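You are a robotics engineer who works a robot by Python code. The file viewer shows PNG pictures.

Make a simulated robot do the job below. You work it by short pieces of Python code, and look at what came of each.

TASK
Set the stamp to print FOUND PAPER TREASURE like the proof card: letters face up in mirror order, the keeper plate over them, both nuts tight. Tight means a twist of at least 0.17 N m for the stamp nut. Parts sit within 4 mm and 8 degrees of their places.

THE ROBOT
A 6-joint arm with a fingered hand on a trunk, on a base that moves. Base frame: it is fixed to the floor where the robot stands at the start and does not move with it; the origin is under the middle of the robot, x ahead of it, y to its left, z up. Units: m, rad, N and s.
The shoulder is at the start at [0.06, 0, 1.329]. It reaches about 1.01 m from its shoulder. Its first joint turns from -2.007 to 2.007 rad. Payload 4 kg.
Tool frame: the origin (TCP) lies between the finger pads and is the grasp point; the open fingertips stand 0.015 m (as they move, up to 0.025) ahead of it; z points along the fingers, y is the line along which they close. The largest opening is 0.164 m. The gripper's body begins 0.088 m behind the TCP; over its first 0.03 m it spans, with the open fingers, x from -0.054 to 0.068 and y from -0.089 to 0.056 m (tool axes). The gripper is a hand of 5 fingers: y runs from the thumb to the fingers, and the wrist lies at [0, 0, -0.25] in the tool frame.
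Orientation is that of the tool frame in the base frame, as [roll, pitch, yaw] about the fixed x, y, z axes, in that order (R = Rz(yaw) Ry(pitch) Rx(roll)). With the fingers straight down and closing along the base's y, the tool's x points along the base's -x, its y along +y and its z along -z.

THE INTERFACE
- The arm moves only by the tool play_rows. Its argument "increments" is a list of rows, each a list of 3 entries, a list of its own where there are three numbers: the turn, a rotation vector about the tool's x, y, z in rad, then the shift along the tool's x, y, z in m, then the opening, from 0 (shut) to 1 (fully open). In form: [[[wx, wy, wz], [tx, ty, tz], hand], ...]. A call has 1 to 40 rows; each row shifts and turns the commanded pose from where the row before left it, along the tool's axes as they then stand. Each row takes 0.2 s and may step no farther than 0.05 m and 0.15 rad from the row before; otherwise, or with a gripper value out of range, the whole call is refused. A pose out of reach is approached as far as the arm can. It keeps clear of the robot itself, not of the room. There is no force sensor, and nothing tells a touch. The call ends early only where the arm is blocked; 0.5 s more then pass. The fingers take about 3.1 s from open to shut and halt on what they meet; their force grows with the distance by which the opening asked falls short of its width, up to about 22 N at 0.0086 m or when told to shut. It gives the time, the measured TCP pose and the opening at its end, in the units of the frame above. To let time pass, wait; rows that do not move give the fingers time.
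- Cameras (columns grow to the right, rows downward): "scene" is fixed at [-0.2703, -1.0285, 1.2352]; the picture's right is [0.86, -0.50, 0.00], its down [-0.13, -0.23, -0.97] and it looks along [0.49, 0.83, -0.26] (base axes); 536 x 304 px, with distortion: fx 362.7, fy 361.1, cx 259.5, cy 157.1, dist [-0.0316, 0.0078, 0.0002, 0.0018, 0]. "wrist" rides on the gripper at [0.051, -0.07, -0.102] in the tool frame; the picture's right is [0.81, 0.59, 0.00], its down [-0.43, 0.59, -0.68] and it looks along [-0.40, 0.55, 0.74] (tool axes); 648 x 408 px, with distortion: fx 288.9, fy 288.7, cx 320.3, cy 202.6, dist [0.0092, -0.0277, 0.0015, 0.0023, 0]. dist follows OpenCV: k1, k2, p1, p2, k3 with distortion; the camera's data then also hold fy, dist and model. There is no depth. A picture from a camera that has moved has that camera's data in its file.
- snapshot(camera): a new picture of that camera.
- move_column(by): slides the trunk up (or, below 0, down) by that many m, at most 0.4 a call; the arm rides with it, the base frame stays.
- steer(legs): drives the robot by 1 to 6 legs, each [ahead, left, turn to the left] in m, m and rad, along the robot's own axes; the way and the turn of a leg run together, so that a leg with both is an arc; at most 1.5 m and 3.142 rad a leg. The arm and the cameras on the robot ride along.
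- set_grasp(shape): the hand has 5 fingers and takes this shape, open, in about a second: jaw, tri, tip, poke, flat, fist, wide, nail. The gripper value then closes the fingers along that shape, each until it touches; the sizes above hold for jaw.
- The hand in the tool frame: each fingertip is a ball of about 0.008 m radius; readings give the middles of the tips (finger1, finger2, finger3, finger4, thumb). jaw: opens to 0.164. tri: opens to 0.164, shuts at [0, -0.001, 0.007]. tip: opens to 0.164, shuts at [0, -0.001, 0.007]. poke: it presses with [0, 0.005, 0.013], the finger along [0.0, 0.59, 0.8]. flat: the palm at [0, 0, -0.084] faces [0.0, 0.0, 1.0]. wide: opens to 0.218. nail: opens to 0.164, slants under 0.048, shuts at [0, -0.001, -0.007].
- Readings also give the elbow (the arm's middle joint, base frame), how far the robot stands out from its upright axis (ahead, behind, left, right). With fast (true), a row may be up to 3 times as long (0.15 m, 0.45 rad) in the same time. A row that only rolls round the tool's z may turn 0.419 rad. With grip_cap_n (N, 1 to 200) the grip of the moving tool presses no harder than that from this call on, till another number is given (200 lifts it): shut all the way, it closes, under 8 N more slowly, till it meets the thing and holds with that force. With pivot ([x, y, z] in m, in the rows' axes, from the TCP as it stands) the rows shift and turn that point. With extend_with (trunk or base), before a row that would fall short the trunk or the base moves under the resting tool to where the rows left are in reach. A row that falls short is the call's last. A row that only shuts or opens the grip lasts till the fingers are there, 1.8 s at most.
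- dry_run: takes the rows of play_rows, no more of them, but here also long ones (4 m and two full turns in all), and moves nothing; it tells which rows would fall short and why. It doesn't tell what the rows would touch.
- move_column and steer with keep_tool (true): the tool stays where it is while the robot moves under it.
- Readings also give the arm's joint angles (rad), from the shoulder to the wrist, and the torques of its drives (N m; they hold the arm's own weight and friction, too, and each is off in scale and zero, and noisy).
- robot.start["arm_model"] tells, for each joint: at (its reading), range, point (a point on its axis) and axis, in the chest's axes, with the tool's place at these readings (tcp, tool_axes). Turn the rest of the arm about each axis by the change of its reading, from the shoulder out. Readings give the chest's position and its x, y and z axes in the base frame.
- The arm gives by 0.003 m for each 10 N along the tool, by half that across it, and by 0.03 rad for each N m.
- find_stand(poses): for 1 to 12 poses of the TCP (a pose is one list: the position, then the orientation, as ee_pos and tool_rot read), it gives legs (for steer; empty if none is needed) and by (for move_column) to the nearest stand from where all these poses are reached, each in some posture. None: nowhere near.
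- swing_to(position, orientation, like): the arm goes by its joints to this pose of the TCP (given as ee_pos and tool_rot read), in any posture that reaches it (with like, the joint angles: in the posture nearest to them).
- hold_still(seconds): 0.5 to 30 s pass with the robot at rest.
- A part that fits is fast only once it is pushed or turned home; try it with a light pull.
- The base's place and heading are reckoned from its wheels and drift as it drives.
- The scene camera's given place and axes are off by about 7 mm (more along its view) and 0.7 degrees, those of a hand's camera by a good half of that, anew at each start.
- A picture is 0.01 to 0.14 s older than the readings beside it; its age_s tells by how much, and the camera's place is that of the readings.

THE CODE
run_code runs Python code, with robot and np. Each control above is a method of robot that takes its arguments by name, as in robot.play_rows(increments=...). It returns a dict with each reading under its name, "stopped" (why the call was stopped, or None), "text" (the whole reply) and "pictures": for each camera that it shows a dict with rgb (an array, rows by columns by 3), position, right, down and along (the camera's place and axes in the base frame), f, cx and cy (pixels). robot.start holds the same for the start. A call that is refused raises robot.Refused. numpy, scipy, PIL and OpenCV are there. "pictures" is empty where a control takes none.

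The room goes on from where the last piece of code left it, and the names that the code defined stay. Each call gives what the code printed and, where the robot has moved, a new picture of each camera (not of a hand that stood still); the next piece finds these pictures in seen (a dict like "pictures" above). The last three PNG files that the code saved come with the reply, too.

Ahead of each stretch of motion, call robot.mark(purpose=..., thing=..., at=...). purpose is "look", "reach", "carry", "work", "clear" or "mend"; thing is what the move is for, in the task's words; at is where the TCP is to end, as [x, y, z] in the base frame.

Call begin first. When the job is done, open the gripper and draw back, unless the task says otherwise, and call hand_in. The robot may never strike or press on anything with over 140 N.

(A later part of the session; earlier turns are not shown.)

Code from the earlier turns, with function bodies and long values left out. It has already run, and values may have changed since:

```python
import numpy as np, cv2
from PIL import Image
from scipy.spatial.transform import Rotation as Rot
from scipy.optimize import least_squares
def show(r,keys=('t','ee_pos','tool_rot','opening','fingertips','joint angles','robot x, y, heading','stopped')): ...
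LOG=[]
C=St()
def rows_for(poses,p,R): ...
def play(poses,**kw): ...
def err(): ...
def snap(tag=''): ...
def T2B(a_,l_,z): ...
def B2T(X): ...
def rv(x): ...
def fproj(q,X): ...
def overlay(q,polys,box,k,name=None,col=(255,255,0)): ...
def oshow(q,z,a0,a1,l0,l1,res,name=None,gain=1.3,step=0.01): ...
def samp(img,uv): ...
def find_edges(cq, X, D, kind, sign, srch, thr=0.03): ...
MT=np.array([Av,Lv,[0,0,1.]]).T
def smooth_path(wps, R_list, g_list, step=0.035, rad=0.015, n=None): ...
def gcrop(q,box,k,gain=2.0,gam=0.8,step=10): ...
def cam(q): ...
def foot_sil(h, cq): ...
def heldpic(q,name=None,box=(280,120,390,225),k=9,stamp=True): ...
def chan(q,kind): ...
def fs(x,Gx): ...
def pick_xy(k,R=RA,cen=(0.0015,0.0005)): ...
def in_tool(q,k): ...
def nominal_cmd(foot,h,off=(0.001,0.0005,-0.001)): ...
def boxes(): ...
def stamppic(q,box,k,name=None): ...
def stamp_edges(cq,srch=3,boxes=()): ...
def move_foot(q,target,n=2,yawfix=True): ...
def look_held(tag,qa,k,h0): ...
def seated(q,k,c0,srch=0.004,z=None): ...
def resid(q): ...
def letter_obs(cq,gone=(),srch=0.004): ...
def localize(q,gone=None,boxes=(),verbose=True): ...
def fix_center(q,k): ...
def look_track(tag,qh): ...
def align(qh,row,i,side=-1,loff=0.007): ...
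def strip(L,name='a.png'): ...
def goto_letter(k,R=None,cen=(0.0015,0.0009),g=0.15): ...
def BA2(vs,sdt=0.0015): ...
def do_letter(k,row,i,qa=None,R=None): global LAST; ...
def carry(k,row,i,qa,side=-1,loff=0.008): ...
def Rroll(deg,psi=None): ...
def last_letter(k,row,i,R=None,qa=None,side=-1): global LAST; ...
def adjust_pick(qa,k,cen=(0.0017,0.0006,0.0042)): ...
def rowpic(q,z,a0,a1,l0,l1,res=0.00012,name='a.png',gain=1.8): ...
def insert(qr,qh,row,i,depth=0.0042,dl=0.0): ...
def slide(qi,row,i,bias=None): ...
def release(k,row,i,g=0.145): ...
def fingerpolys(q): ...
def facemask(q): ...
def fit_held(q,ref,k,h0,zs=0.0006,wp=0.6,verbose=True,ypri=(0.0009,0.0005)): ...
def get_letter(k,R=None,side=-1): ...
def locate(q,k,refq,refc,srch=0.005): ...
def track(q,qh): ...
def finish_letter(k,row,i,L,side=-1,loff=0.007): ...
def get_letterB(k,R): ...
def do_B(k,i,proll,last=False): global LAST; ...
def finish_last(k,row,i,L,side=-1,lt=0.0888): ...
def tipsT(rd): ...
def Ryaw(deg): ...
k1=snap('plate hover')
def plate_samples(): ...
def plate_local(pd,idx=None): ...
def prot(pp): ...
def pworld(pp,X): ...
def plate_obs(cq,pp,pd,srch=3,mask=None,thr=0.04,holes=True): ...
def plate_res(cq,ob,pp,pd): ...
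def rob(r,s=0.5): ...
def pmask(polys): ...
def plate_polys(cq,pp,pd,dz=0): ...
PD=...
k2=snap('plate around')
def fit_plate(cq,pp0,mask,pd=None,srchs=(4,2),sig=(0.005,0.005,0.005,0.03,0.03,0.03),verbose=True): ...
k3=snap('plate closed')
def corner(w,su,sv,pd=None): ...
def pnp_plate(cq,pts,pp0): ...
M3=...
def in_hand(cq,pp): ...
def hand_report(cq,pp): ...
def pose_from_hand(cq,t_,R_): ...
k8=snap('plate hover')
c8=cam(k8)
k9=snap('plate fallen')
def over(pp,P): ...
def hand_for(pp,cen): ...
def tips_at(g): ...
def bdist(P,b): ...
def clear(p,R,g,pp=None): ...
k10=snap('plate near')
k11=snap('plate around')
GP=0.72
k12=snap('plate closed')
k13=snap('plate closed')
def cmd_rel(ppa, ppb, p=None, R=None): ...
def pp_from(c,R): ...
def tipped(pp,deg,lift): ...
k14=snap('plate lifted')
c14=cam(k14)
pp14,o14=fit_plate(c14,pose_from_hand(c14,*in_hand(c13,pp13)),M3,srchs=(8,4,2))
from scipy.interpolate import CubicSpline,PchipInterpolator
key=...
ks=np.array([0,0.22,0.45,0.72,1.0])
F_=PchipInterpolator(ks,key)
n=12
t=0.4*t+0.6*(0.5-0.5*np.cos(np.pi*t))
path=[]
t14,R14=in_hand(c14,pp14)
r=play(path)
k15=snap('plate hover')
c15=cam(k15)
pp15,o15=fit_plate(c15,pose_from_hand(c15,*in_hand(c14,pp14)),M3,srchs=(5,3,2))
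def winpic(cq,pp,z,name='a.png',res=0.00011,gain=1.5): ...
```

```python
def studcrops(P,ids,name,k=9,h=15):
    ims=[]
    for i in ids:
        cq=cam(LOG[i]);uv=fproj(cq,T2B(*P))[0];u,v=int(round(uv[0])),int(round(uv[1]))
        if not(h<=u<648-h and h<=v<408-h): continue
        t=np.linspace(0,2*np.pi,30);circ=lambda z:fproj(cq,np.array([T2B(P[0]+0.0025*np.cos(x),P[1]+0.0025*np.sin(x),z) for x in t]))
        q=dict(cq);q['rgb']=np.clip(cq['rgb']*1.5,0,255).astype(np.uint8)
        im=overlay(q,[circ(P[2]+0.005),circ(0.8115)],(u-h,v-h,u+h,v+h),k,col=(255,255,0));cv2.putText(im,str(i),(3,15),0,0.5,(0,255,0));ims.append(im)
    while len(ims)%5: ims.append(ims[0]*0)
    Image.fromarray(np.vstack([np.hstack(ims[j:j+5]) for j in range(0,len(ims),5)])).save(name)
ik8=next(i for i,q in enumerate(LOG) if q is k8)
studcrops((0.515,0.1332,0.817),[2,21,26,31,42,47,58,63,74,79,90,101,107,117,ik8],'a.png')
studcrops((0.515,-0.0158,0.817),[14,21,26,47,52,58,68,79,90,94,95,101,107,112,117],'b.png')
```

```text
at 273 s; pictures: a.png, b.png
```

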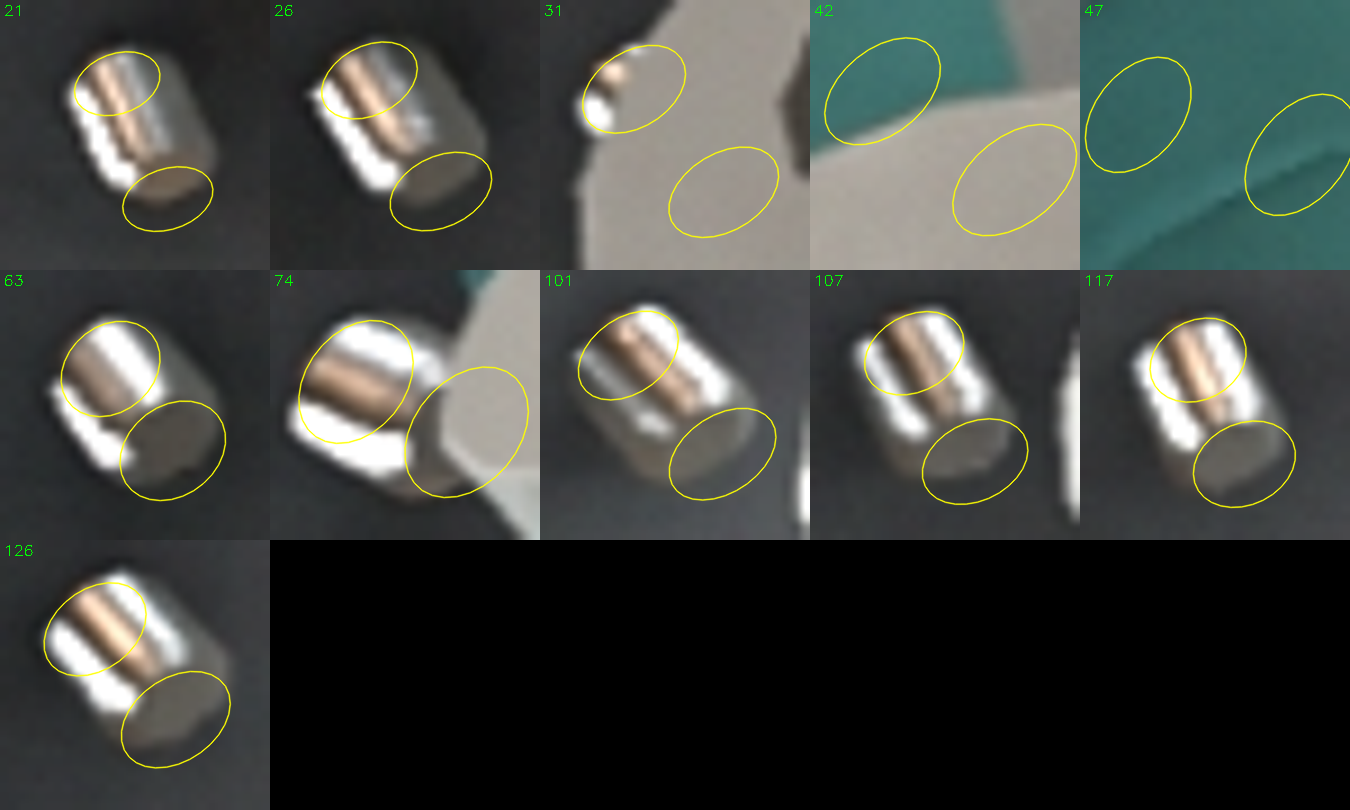

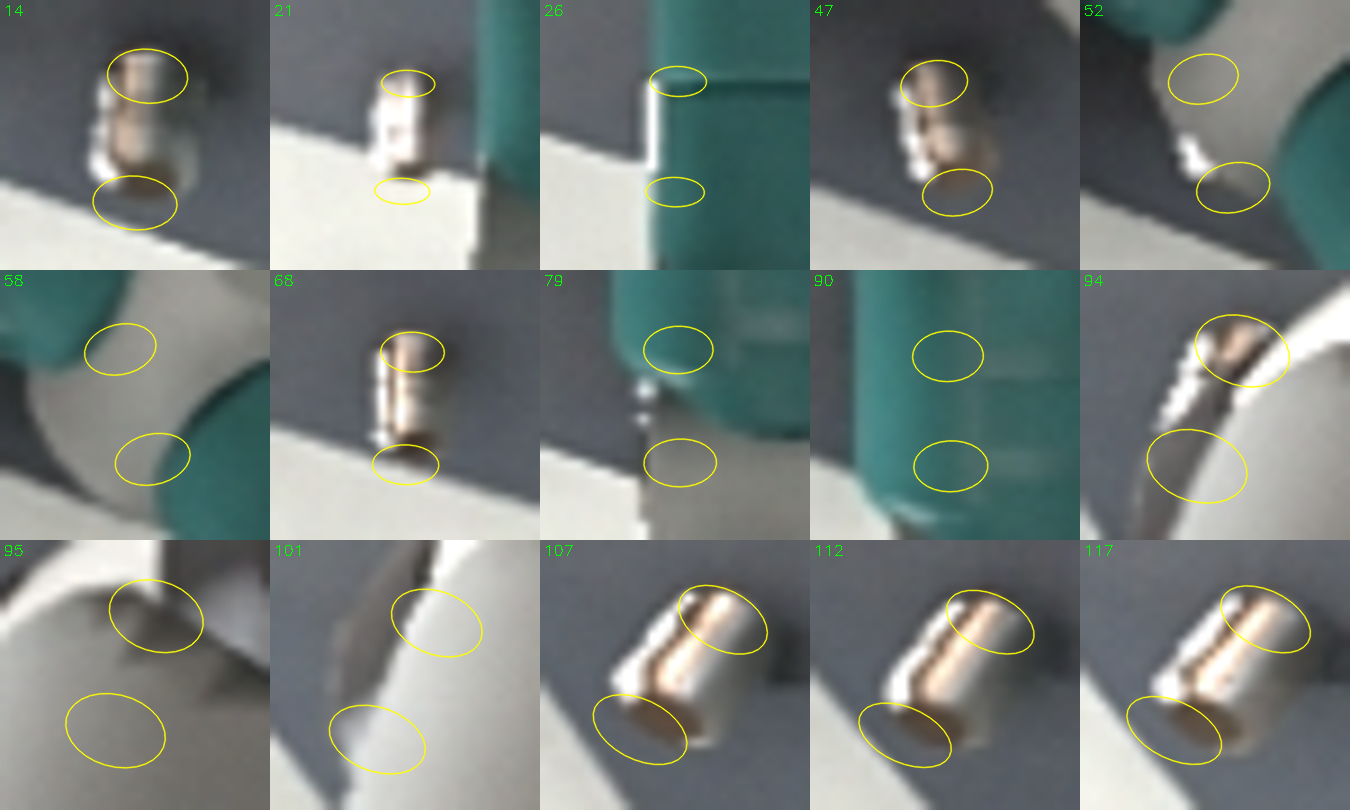

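```python
want=np.array([0.4964,0.0597,0.8318,0,0,0.001])
p_,R_=cmd_rel(pp15,want)
r=play([(p_+[0,0,0.0012],R_,GP),(p_,R_,GP)]);show(r,('t','opening'));print(err(),r['joint torques'])
k16=snap('plate low');c16=cam(k16);pp16,o16=fit_plate(c16,pose_from_hand(c16,*in_hand(c15,pp15)),M3,srchs=(3,2));hand_report(c16,pp16)
winpic(c16,pp16,0.8285)
```

```text
t 273.8
opening 0.1215
('pos err mm', array([-0.7, -1.7, -0.3]), 'rot err mrad', array([1.9, 1.3, 1.8])) [0.43, -15.42, 1.72, -5.05, 0.12, -0.15, 0.11]
plate [0.4982 0.0599 0.8308] tilt deg [ 0.13 -0.3 ] yaw 0.08 n 323 med 0.24
centre in tool [-6.3 -6.4  5. ] thumb edge [ -6.3 -62.1   5.1] finger edge [-6.3 49.3  4.9] ends z 3.7 6.3
at 274 s; pictures: scene, wrist, a.png
```

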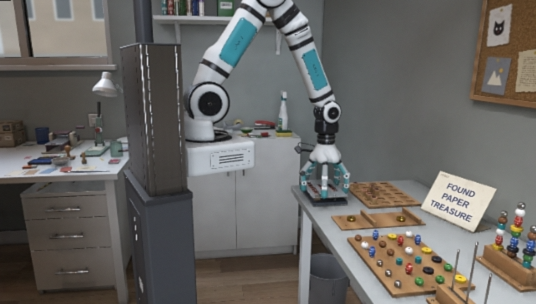

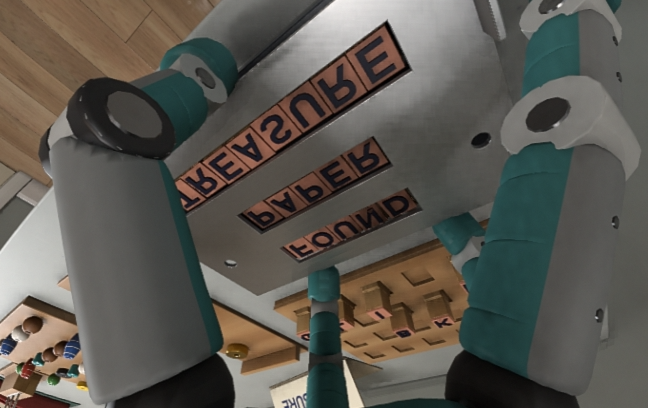

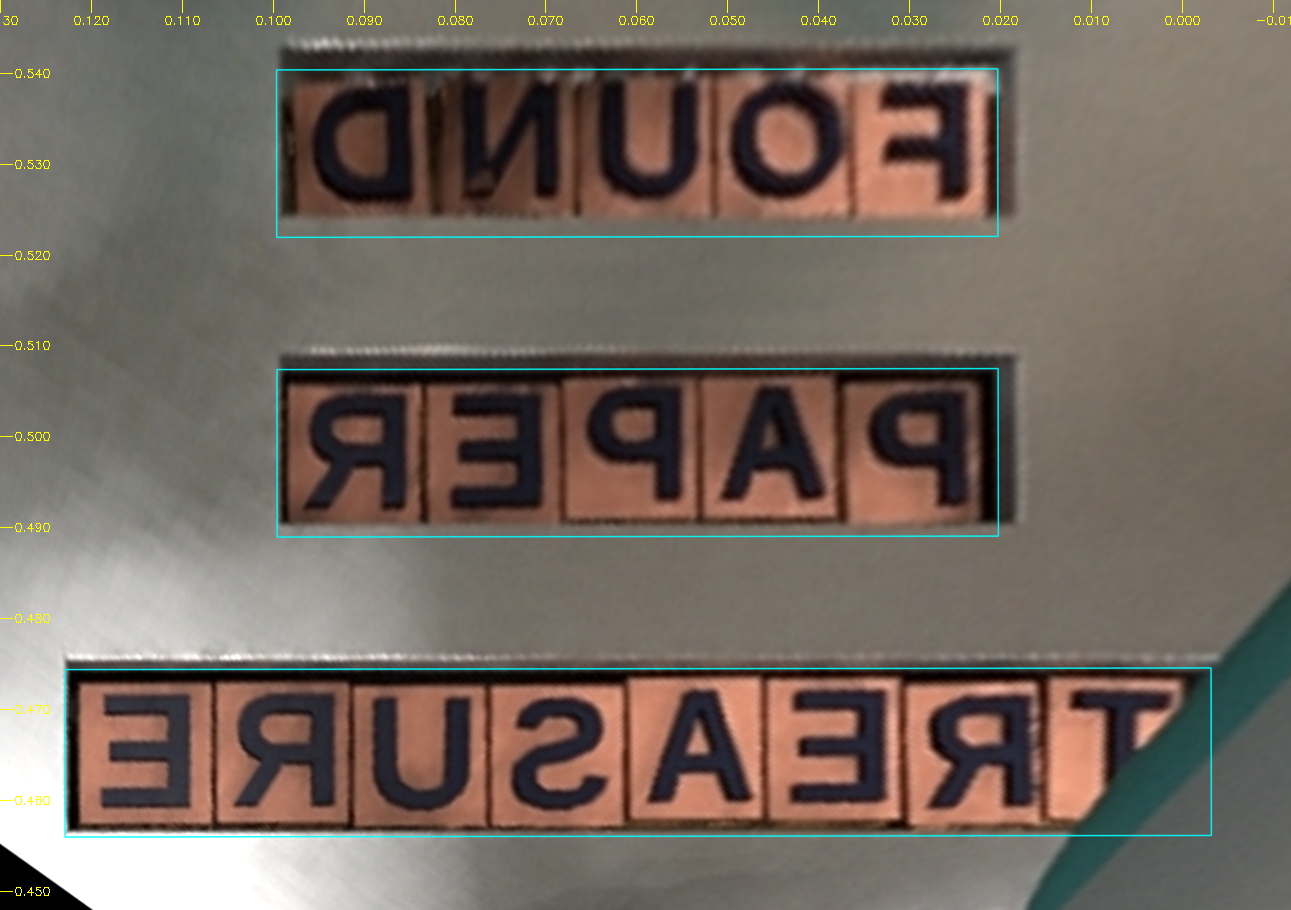

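```python
p0_=C.p.copy();R1=MT@rv([-0.002,0.004,0])@MT.T@C.R
r=play([(p0_+T2B(0.0001,0,-d_),R1,GP) for d_ in (0.0015,0.004,0.007)]);show(r,('t','opening'));print(err(),r['joint torques'])
k17=snap('plate threaded');c17=cam(k17)
def fit_plate_in(cq,pp0,verbose=True):
    # with the letters standing through the windows: use the outline, the holes and the windows' near and left sides
    m=M3.copy();pp=pp0
    for row,(a0,a1,l0,l1) in enumerate([(0.521,0.540,0.019,0.099),(0.488,0.507,0.019,0.099),(0.455,0.474,-0.004,0.122)]):
        B_=np.array([T2B(a_,l_,z_) for a_ in(a0+0.004,a1) for l_ in(l0,l1-0.004) for z_ in(min(pp0[2],0.828),0.830)])
        cv2.fillConvexPoly(m,cv2.convexHull(fproj(cq,B_).round().astype(np.int32)),1)
    return fit_plate(cq,pp0,m,srchs=(4,2),verbose=verbose)
pp17,o17=fit_plate_in(c17,pose_from_hand(c17,*in_hand(c16,pp16)));hand_report(c17,pp17)
overlay(k17,plate_polys(c17,pp17,PD),(140,0,540,310),3,'a.png',col=(255,0,0));
winpic(c17,pp17,0.8285,'b.png')
```

```text
t 274.9
opening 0.1215
('pos err mm', array([-2.1, -2.8,  0. ]), 'rot err mrad', array([-2.3,  4.3,  1.7])) [0.05, -15.93, 1.81, -4.82, -0.05, -0.13, 0.14]
plate [0.4984 0.0588 0.8251] tilt deg [-0.21 -0.03] yaw -0.03 n 218 med 0.11
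centre in tool [-6.2 -6.5  5. ] thumb edge [ -6.1 -62.2   5.2] finger edge [-6.3 49.2  4.8] ends z 3.6 6.3
at 275 s; pictures: scene, wrist, a.png, b.png
```

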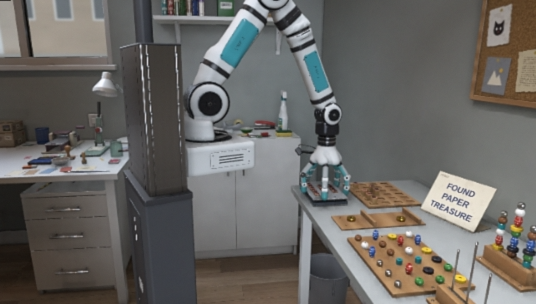

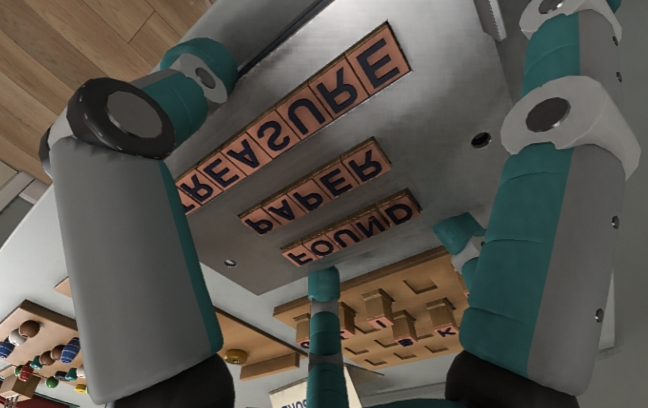

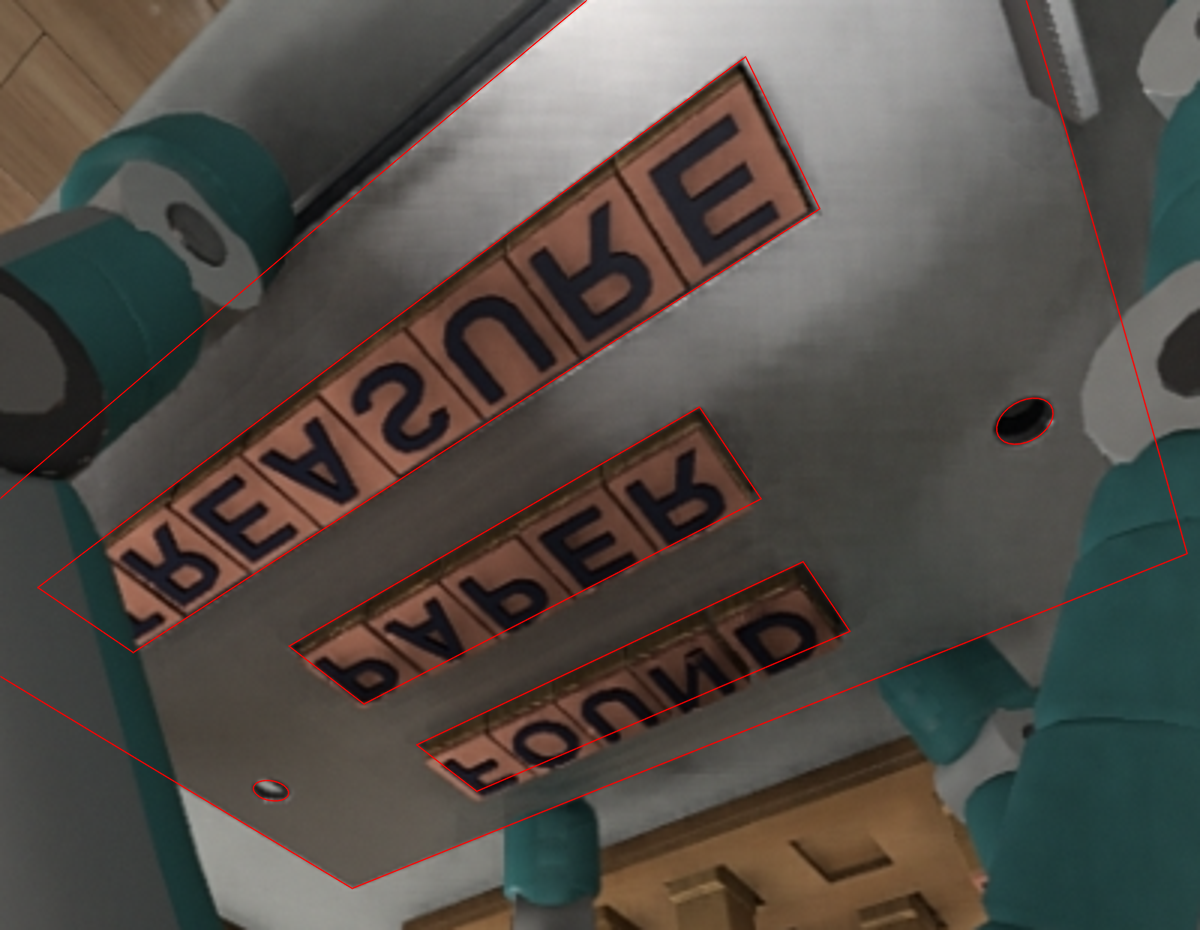

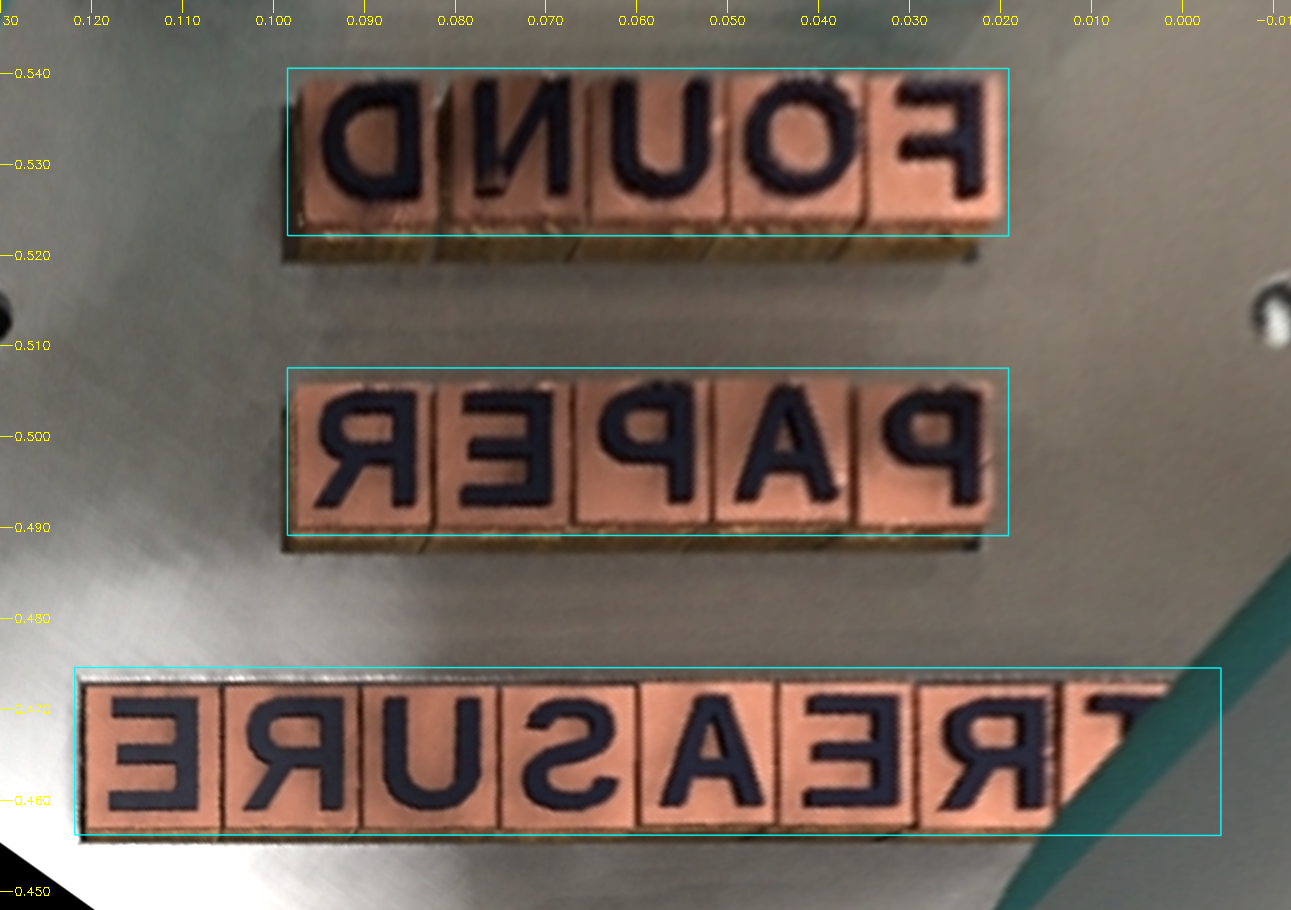

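```python
p0_=C.p.copy()
r=play([(p0_+T2B(-0.0003,0.0003,-d_),C.R,GP) for d_ in (0.0015,0.004,0.0065)]);show(r,('t','opening','fingertips'));print(err(),r['joint torques'])
k18=snap('plate on studs');c18=cam(k18)
pp18,o18=fit_plate_in(c18,pose_from_hand(c18,*in_hand(c17,pp17)));hand_report(c18,pp18)
overlay(k18,plate_polys(c18,pp18,PD),(140,0,540,310),3,'a.png',col=(255,0,0));
Image.fromarray(np.hstack([gcrop(k18,(455,115,510,165),10,gain=1.6),gcrop(k18,(205,240,260,290),10,gain=1.6)])).save('b.png')
```

```text
t 275.8
opening 0.1215
fingertips [[0.1028, -0.0336, -0.0024], [0.0409, 0.0551, 0.0063], [-0.0417, 0.0555, 0.0067], [-0.103, -0.0345, -0.0028], [0.0005, -0.0686, 0.0057]]
('pos err mm', array([-3.3, -0.5,  0.1]), 'rot err mrad', array([-1.6,  6.1,  1.7])) [0.32, -15.32, 1.82, -4.99, 0.02, -0.12, 0.15]
plate [0.4963 0.0599 0.8184] tilt deg [-0.31  0.17] yaw -0.12 n 196 med 0.12
centre in tool [-6.1 -6.6  5. ] thumb edge [ -5.9 -62.3   5.1] finger edge [-6.2 49.1  4.9] ends z 3.8 6.2
at 276 s; pictures: scene, wrist, a.png, b.png
```

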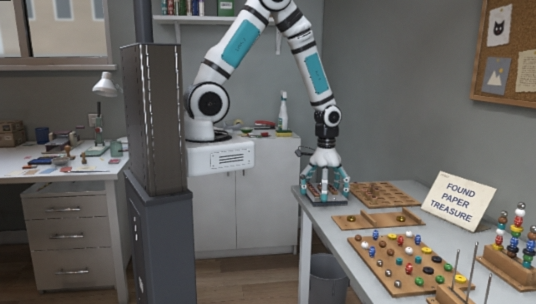

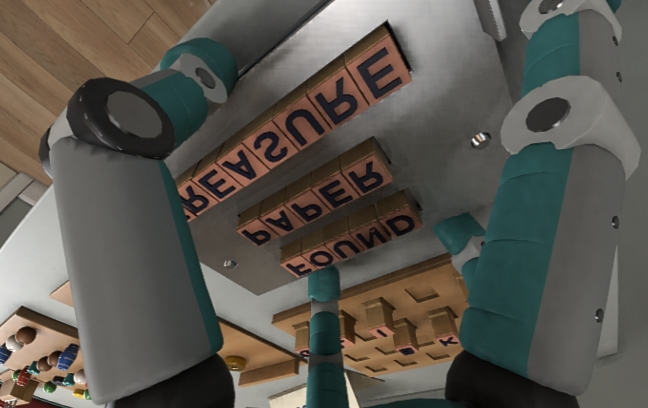

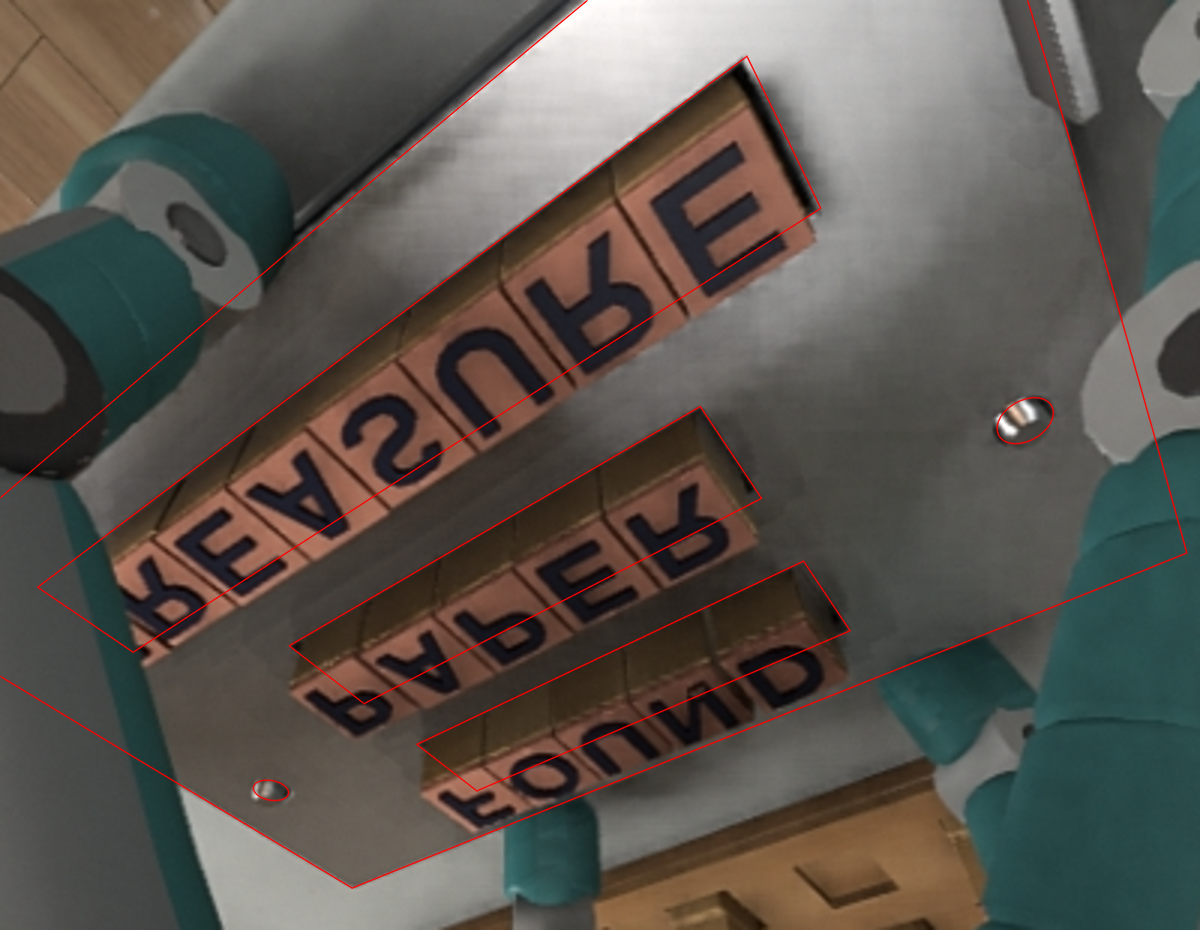

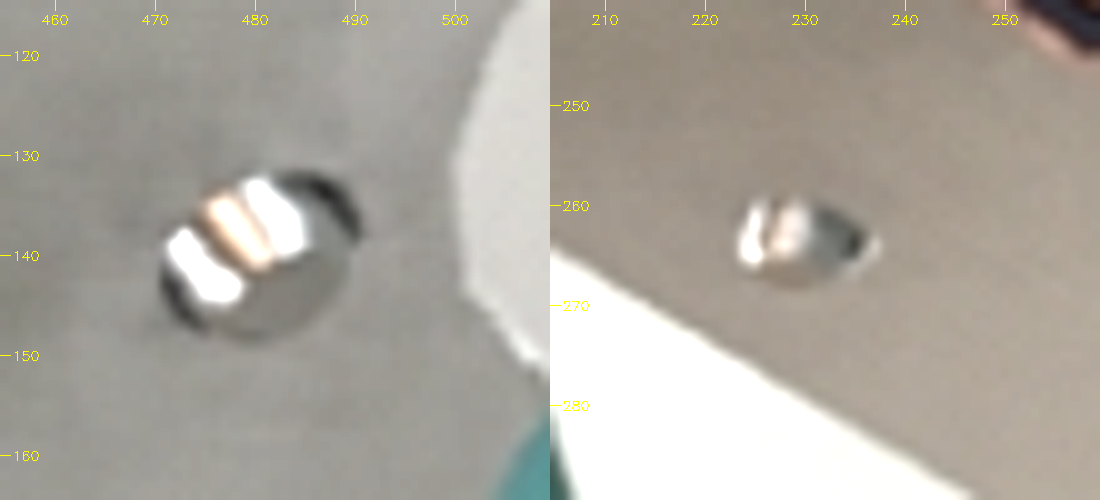

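```python
p0_=C.p.copy()
r=play([(p0_+T2B(0.0003,-0.0003,-d_),C.R,GP) for d_ in (0.002,0.0035,0.004)]);print(err(),r['joint torques'])
robot.mark(purpose='clear',thing='keeper plate',at=[float(x) for x in C.p+[0,0,0.04]])
r=play([(C.p,C.R,0.80)],grip_cap_n=200);show(r,('t','opening','fingertips'));print(err(),r['joint torques'])
k19=snap('plate released');c19=cam(k19)
pp19,o19=fit_plate_in(c19,pose_from_hand(c19,*in_hand(c18,pp18)));hand_report(c19,pp19)
overlay(k19,plate_polys(c19,pp19,PD),(140,0,540,310),3,'a.png',col=(255,0,0));
Image.fromarray(np.hstack([gcrop(k19,(455,115,510,165),10,gain=1.6),gcrop(k19,(205,240,260,290),10,gain=1.6)])).save('b.png')
```

```text
('pos err mm', array([-3. , -1.8,  1.7]), 'rot err mrad', array([-1.6,  6.1,  1.7])) [0.24, -15.83, 1.69, -5.58, 0.05, -0.28, 0.11]
t 278.0
opening 0.1311
fingertips [[0.1059, -0.0346, -0.0049], [0.043, 0.0589, 0.0065], [-0.0435, 0.0589, 0.0067], [-0.1069, -0.0348, -0.0056], [0.0005, -0.0741, 0.0058]]
('pos err mm', array([-1.5, -2.5,  0.9]), 'rot err mrad', array([-2.3,  4.3,  1.7])) [0.15, -15.42, 1.71, -4.92, 0.06, -0.06, 0.15]
plate [0.4981 0.0597 0.815 ] tilt deg [-0.01 -0.23] yaw -0.09 n 183 med 0.13
centre in tool [-5.8 -6.6  4.7] thumb edge [ -5.6 -62.3   5.1] finger edge [-6.  49.1  4.2] ends z 3.0 6.3
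at 278 s; pictures: scene, wrist, a.png, b.png
```

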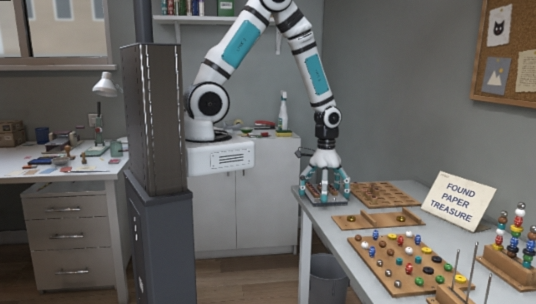

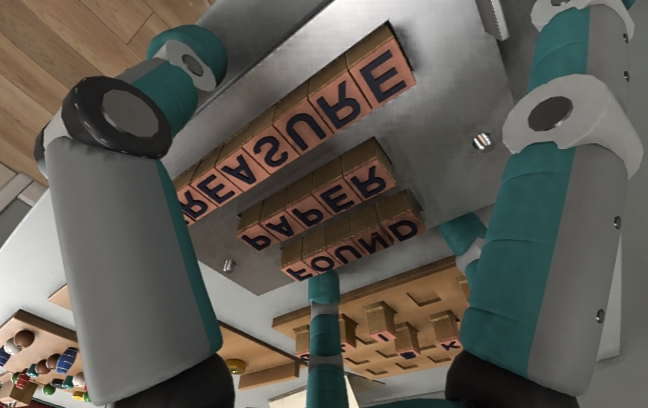

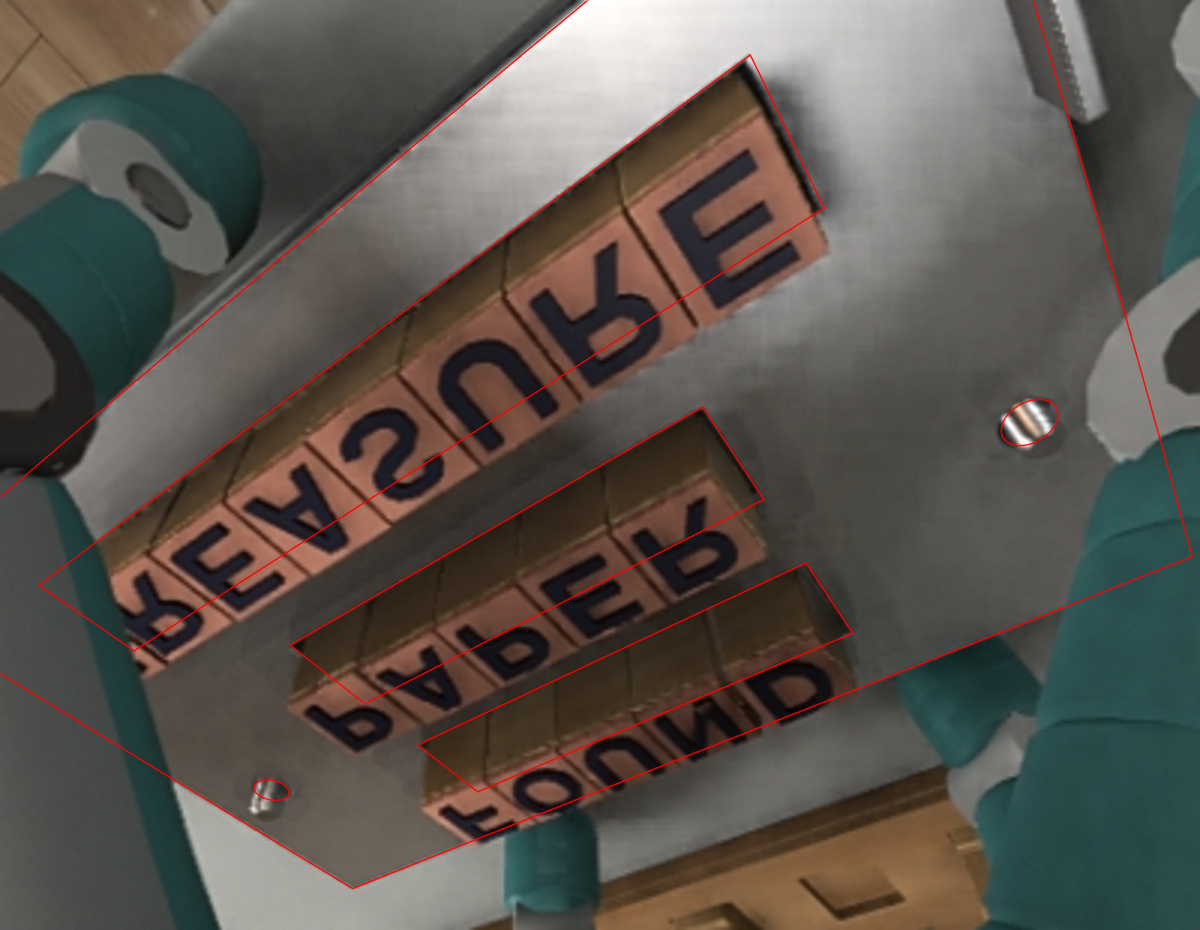

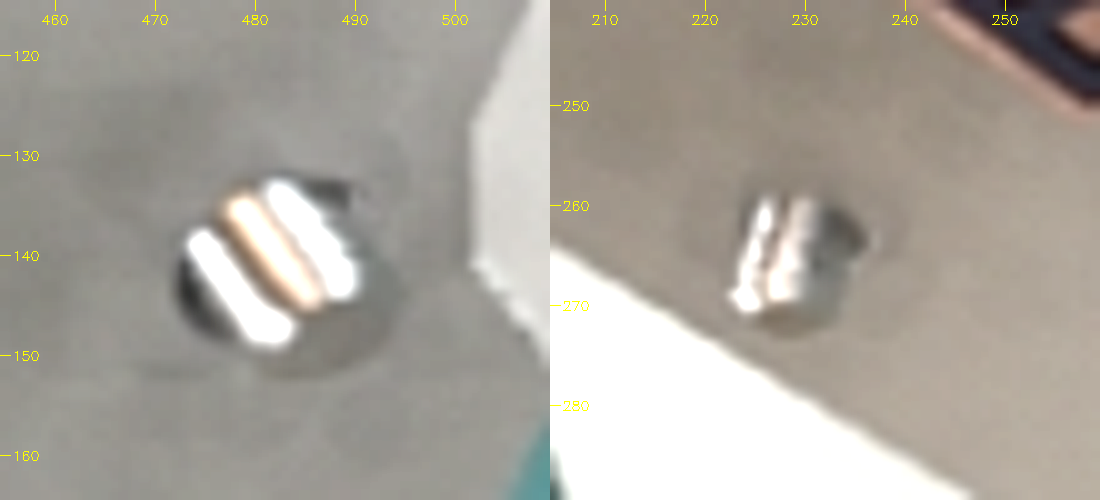

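```python
def nutcrop(q,P,h=42,k=5,r_=0.012,z0=0.804,z1=0.812,gain=1.4):
    cq=cam(q);uv=fproj(cq,T2B(P[0],P[1],(z0+z1)/2))[0];u,v=int(round(uv[0])),int(round(uv[1]))
    big=cv2.copyMakeBorder(np.clip(cq['rgb']*gain,0,255).astype(np.uint8),100,100,100,100,cv2.BORDER_CONSTANT)
    t=np.linspace(0,2*np.pi,60);circ=lambda z,rr:fproj(cq,np.array([T2B(P[0]+rr*np.cos(x),P[1]+rr*np.sin(x),z) for x in t]))+100
    im=overlay(dict(rgb=big),[circ(z1,r_),circ(z0,r_),circ(z1,0.003)],(u-h+100,v-h+100,u+h+100,v+h+100),k,col=(0,255,255));cv2.putText(im,q['tag'],(3,15),0,0.5,(0,255,0));return im
ims=[nutcrop(q,(0.517,-0.147)) for q in (k1,LOG[2],LOG[56],k11,k13,k2)]
Image.fromarray(np.vstack([np.hstack(ims[:3]),np.hstack(ims[3:])])).save('a.png')
ims=[nutcrop(q,(0.66,-0.16),h=26,k=8) for q in (k9,k8,k15,k3,k1,k17)]
Image.fromarray(np.vstack([np.hstack(ims[:3]),np.hstack(ims[3:])])).save('b.png')
```

```text
at 278 s; pictures: a.png, b.png
```

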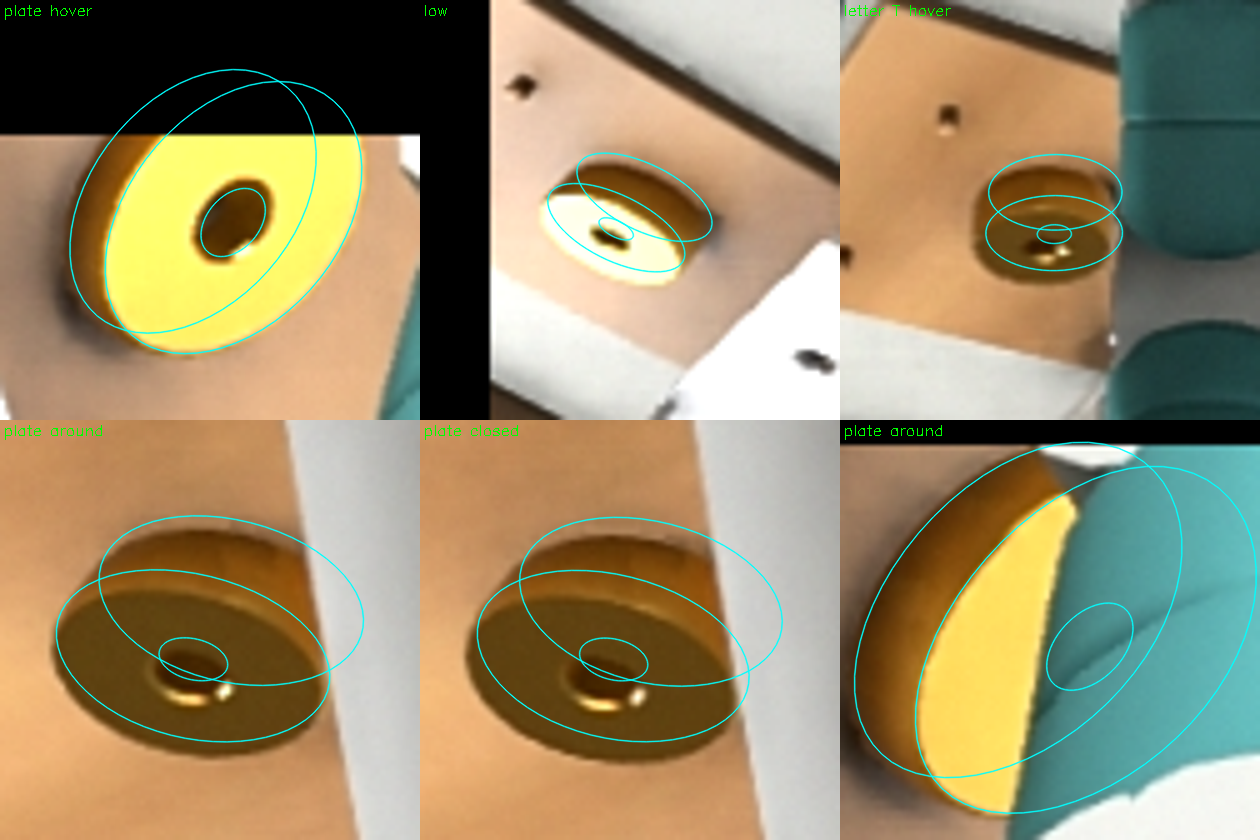

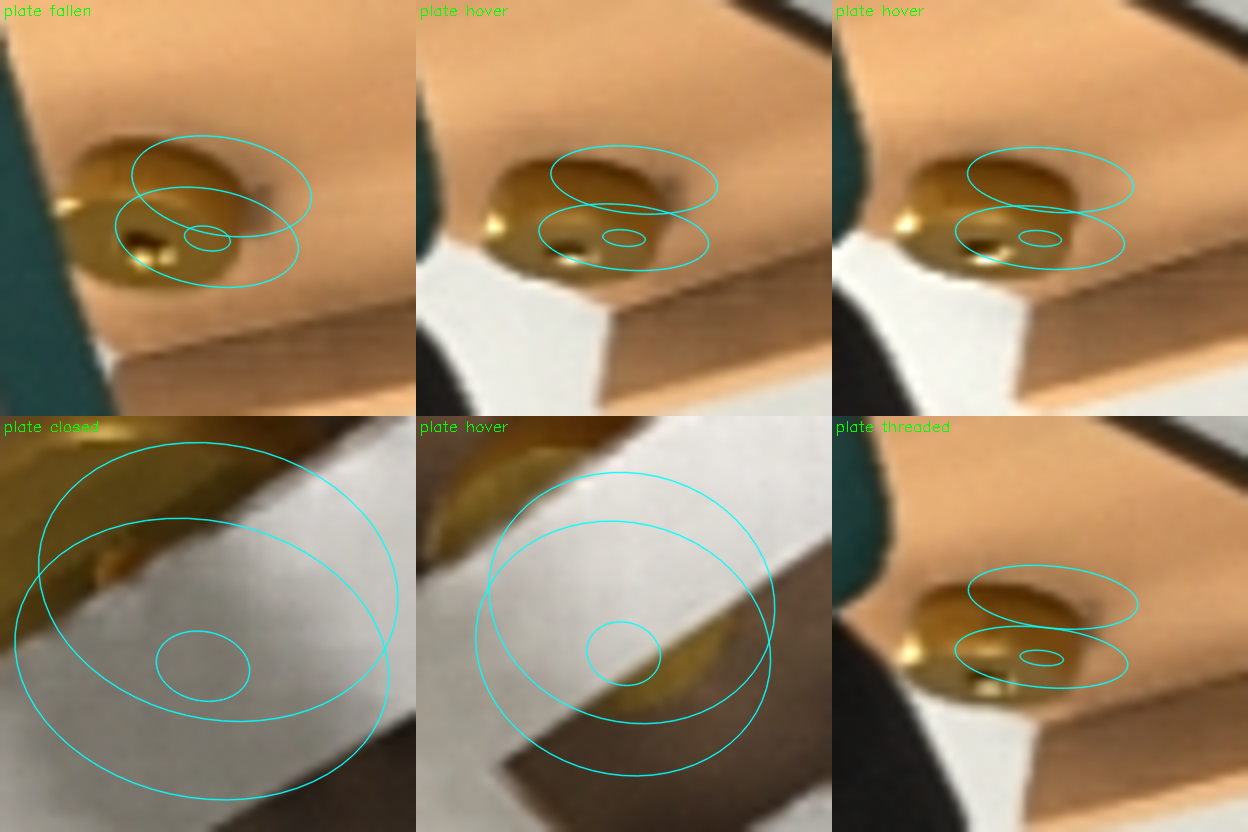

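```python
_chan=globals().get('_chan',chan)
def chan(q,kind):
    if kind=='brass':
        if '_brass' not in q:
            im=q['rgb'].astype(np.float32);q['_brass']=cv2.GaussianBlur(np.log(im[...,2]+10)-np.log(im[...,0]+10),(0,0),0.6)
        return q['_brass']
    return _chan(q,kind)
NR,NH=0.0119,0.008
def nut_pts(cq,n_,NR=None,NH=None,th=None,kinds=None):
    NR=globals()['NR'] if NR is None else NR;NH=globals()['NH'] if NH is None else NH
    R=MT@rv([n_[3],n_[4],0]);c=MT@n_[:3]
    if th is None:
        th=np.linspace(0,2*np.pi,72,endpoint=False);d=R.T@(cq['position']-c);f_=(np.cos(th)*d[0]+np.sin(th)*d[1]-NR)/np.hypot(d[0],d[1])
        keep=np.abs(f_)>0.12;th=th[keep];kinds=(f_[keep]>0)      # True: bottom rim
    X=np.c_[NR*np.cos(th),NR*np.sin(th),np.where(kinds,-NH+0.0003,-0.0003)]@R.T+c;D=np.c_[np.sin(th),-np.cos(th),0*th]@R.T
    return X,D,th,kinds
def nut_obs(cq,n_,srch=3,mask=None,thr=0.10):
    X,D,th,kd=nut_pts(cq,n_);uv=fproj(cq,X);t=fproj(cq,X+D*1e-4)-uv;nn=np.c_[-t[:,1],t[:,0]]
    cen=fproj(cq,MT@n_[:3]-[0,0,NH/2])[0];sg=np.sign(((uv-cen)*nn).sum(1))
    e,n,ok,g=find_edges(cq,X,D,'brass',sg,srch,thr=thr)
    if mask is not None: ok&=samp(mask,e)<0.05
    return dict(th=th[ok],kd=kd[ok],e=e[ok],n=n[ok])
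def nut_res(cq,o,n_,NR=None,NH=None):
    X=nut_pts(cq,n_,NR,NH,o['th'],o['kd'])[0];return ((fproj(cq,X)-o['e'])*o['n']).sum(1)
def nut_multi(qs,n0,free=True):
    x=np.r_[n0[:3],NR,NH]
    for srch in (4,2):
        n_=np.r_[x[:3],0,0];cs=[cam(q) for q in qs];ob=[nut_obs(c,n_,srch) for c in cs]
        def f(x): return np.concatenate([rob(nut_res(c,o,np.r_[x[:3],0,0]+np.r_[x[5+3*j:8+3*j],0,0],x[3],x[4])) for j,(c,o) in enumerate(zip(cs,ob))]+[x[5:]/0.0006,(x[3:5]-[NR,NH])/(0.002 if free else 1e-5)])
        so=least_squares(f,np.r_[x[:5],np.zeros(3*len(qs))],x_scale=1e-3);x=so.x
    print(x[:5].round(4),[len(o['th']) for o in ob],np.median(np.abs(so.fun)).round(2));return x[:5]
x1=nut_multi([k1,LOG[2],LOG[56],k11,k13,k12,k14,k10],np.array([0.517,-0.147,0.8135]))
x2=nut_multi([k9,k8,k15,k16,k17],np.array([0.657,-0.168,0.8135]),False)
ims=[nutcrop(q,x1,z0=x1[2]-x1[4],z1=x1[2]) for q in (k1,LOG[56],k11)]+[nutcrop(q,x2,h=42,z0=x2[2]-x2[4],z1=x2[2]) for q in (k9,k3,k1)]
Image.fromarray(np.vstack([np.hstack(ims[:3]),np.hstack(ims[3:])])).save('a.png')
ims=[oshow(cam(q),z,0.46,0.76,-0.24,-0.08,0.0004,gain=1.2,step=0.02) for q,z in ((k9,0.8195),(k15,0.8195),(k14,0.8195))]
Image.fromarray(np.hstack(ims)).save('b.png')
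```

```text
[ 0.5177 -0.1481  0.8141  0.0117  0.0091] [45, 33, 58, 41, 55, 55, 42, 50] 0.25
[ 0.6556 -0.1657  0.814   0.0119  0.008 ] [57, 67, 67, 66, 63] 0.37
at 278 s; pictures: a.png, b.png
```

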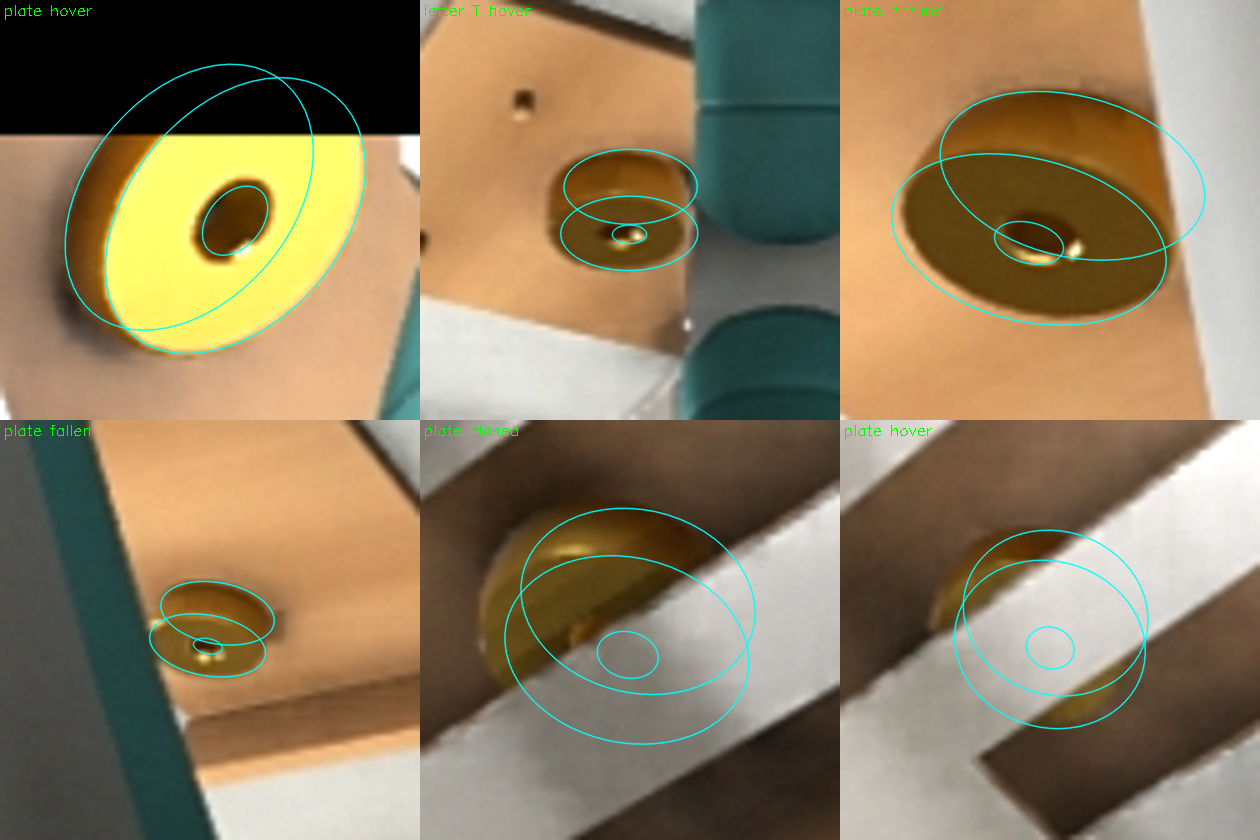

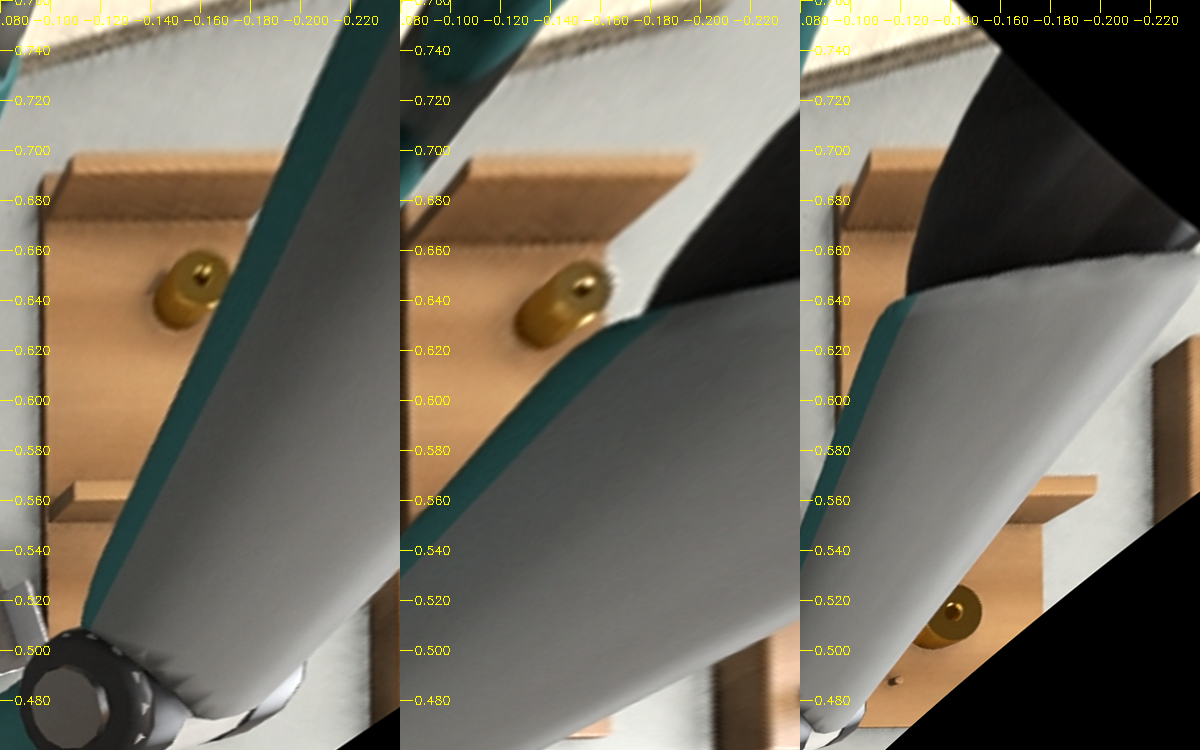

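```python
p0_=C.p.copy()
r=play([(p0_+[0,0,d_],C.R,g_) for d_,g_ in ((0.003,0.83),(0.011,0.88),(0.024,0.94),(0.036,1.0))])
r=robot.set_grasp(shape='jaw');C.last=r;C.g=1.0;show(r,('t','ee_pos','opening','fingertips','stopped'));print(err())
N1=np.array([0.5177,-0.1481,0.8141,0,0])
hv=T2B(0.5177+0.0012,-0.1481+0.0018,0.842);RN=Ryaw(88)
robot.mark(purpose='reach',thing='stamp nut',at=[float(x) for x in T2B(0.5177,-0.1481,0.8195)])
pa=smooth_path([C.p,np.r_[hv[:2],0.860],hv],(C.R,RN),(1.0,0.21),rad=0.02,n=16)
rvv=Rot.from_matrix(C.R.T@RN).as_rotvec();out=[]
for i,(p_,R_,g_) in enumerate(pa):
    u=np.clip((i+1)/14.5,0,1);us=0.6*u+0.4*(0.5-0.5*np.cos(np.pi*u));out.append((p_,C.R@rv(rvv*us),1.0+(0.21-1.0)*min(1,(i+1)/13)))
r=play(out);show(r);print(err(),r['joint torques'])
n1=snap('nut hover');Image.fromarray(n1['rgb']).resize((1296,816),Image.BICUBIC).save('w.png')
Image.fromarray(nutcrop(n1,N1,h=60,k=7,z0=0.8053,z1=0.8141)).save('a.png')
```

```text
t 280.2
ee_pos [0.4933, -0.1258, 0.8571]
opening 0.1638
fingertips [[0.0863, -0.0283, 0.008], [0.0526, 0.0726, 0.0067], [-0.0529, 0.0728, 0.0067], [-0.0875, -0.0279, 0.0065], [0.0009, -0.0899, 0.0054]]
stopped None
('pos err mm', array([-1.3, -2.6,  2.3]), 'rot err mrad', array([-2.3,  4.3,  1.7]))
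t 284.5
ee_pos [0.4253, -0.3291, 0.8446]
tool_rot [-3.141, -0.005, 2.727]
opening 0.0335
fingertips [[0.0242, -0.0077, 0.0066], [0.0146, 0.0202, 0.0066], [-0.0142, 0.0201, 0.0066], [-0.0237, -0.0083, 0.007], [0.0002, -0.0252, 0.0075]]
joint angles [0.724, 0.463, 0.0, 2.166, -0.005, 0.517, -1.874]
robot x, y, heading [0.045, -0.0503, -0.006]
stopped None
('pos err mm', array([-2.7, -1.3,  2.6]), 'rot err mrad', array([ 1.5,  4.8, -0.9])) [-0.18, -16.36, 1.68, -5.51, -0.08, -0.16, 0.21]
at 285 s; pictures: scene, wrist, w.png, a.png
```

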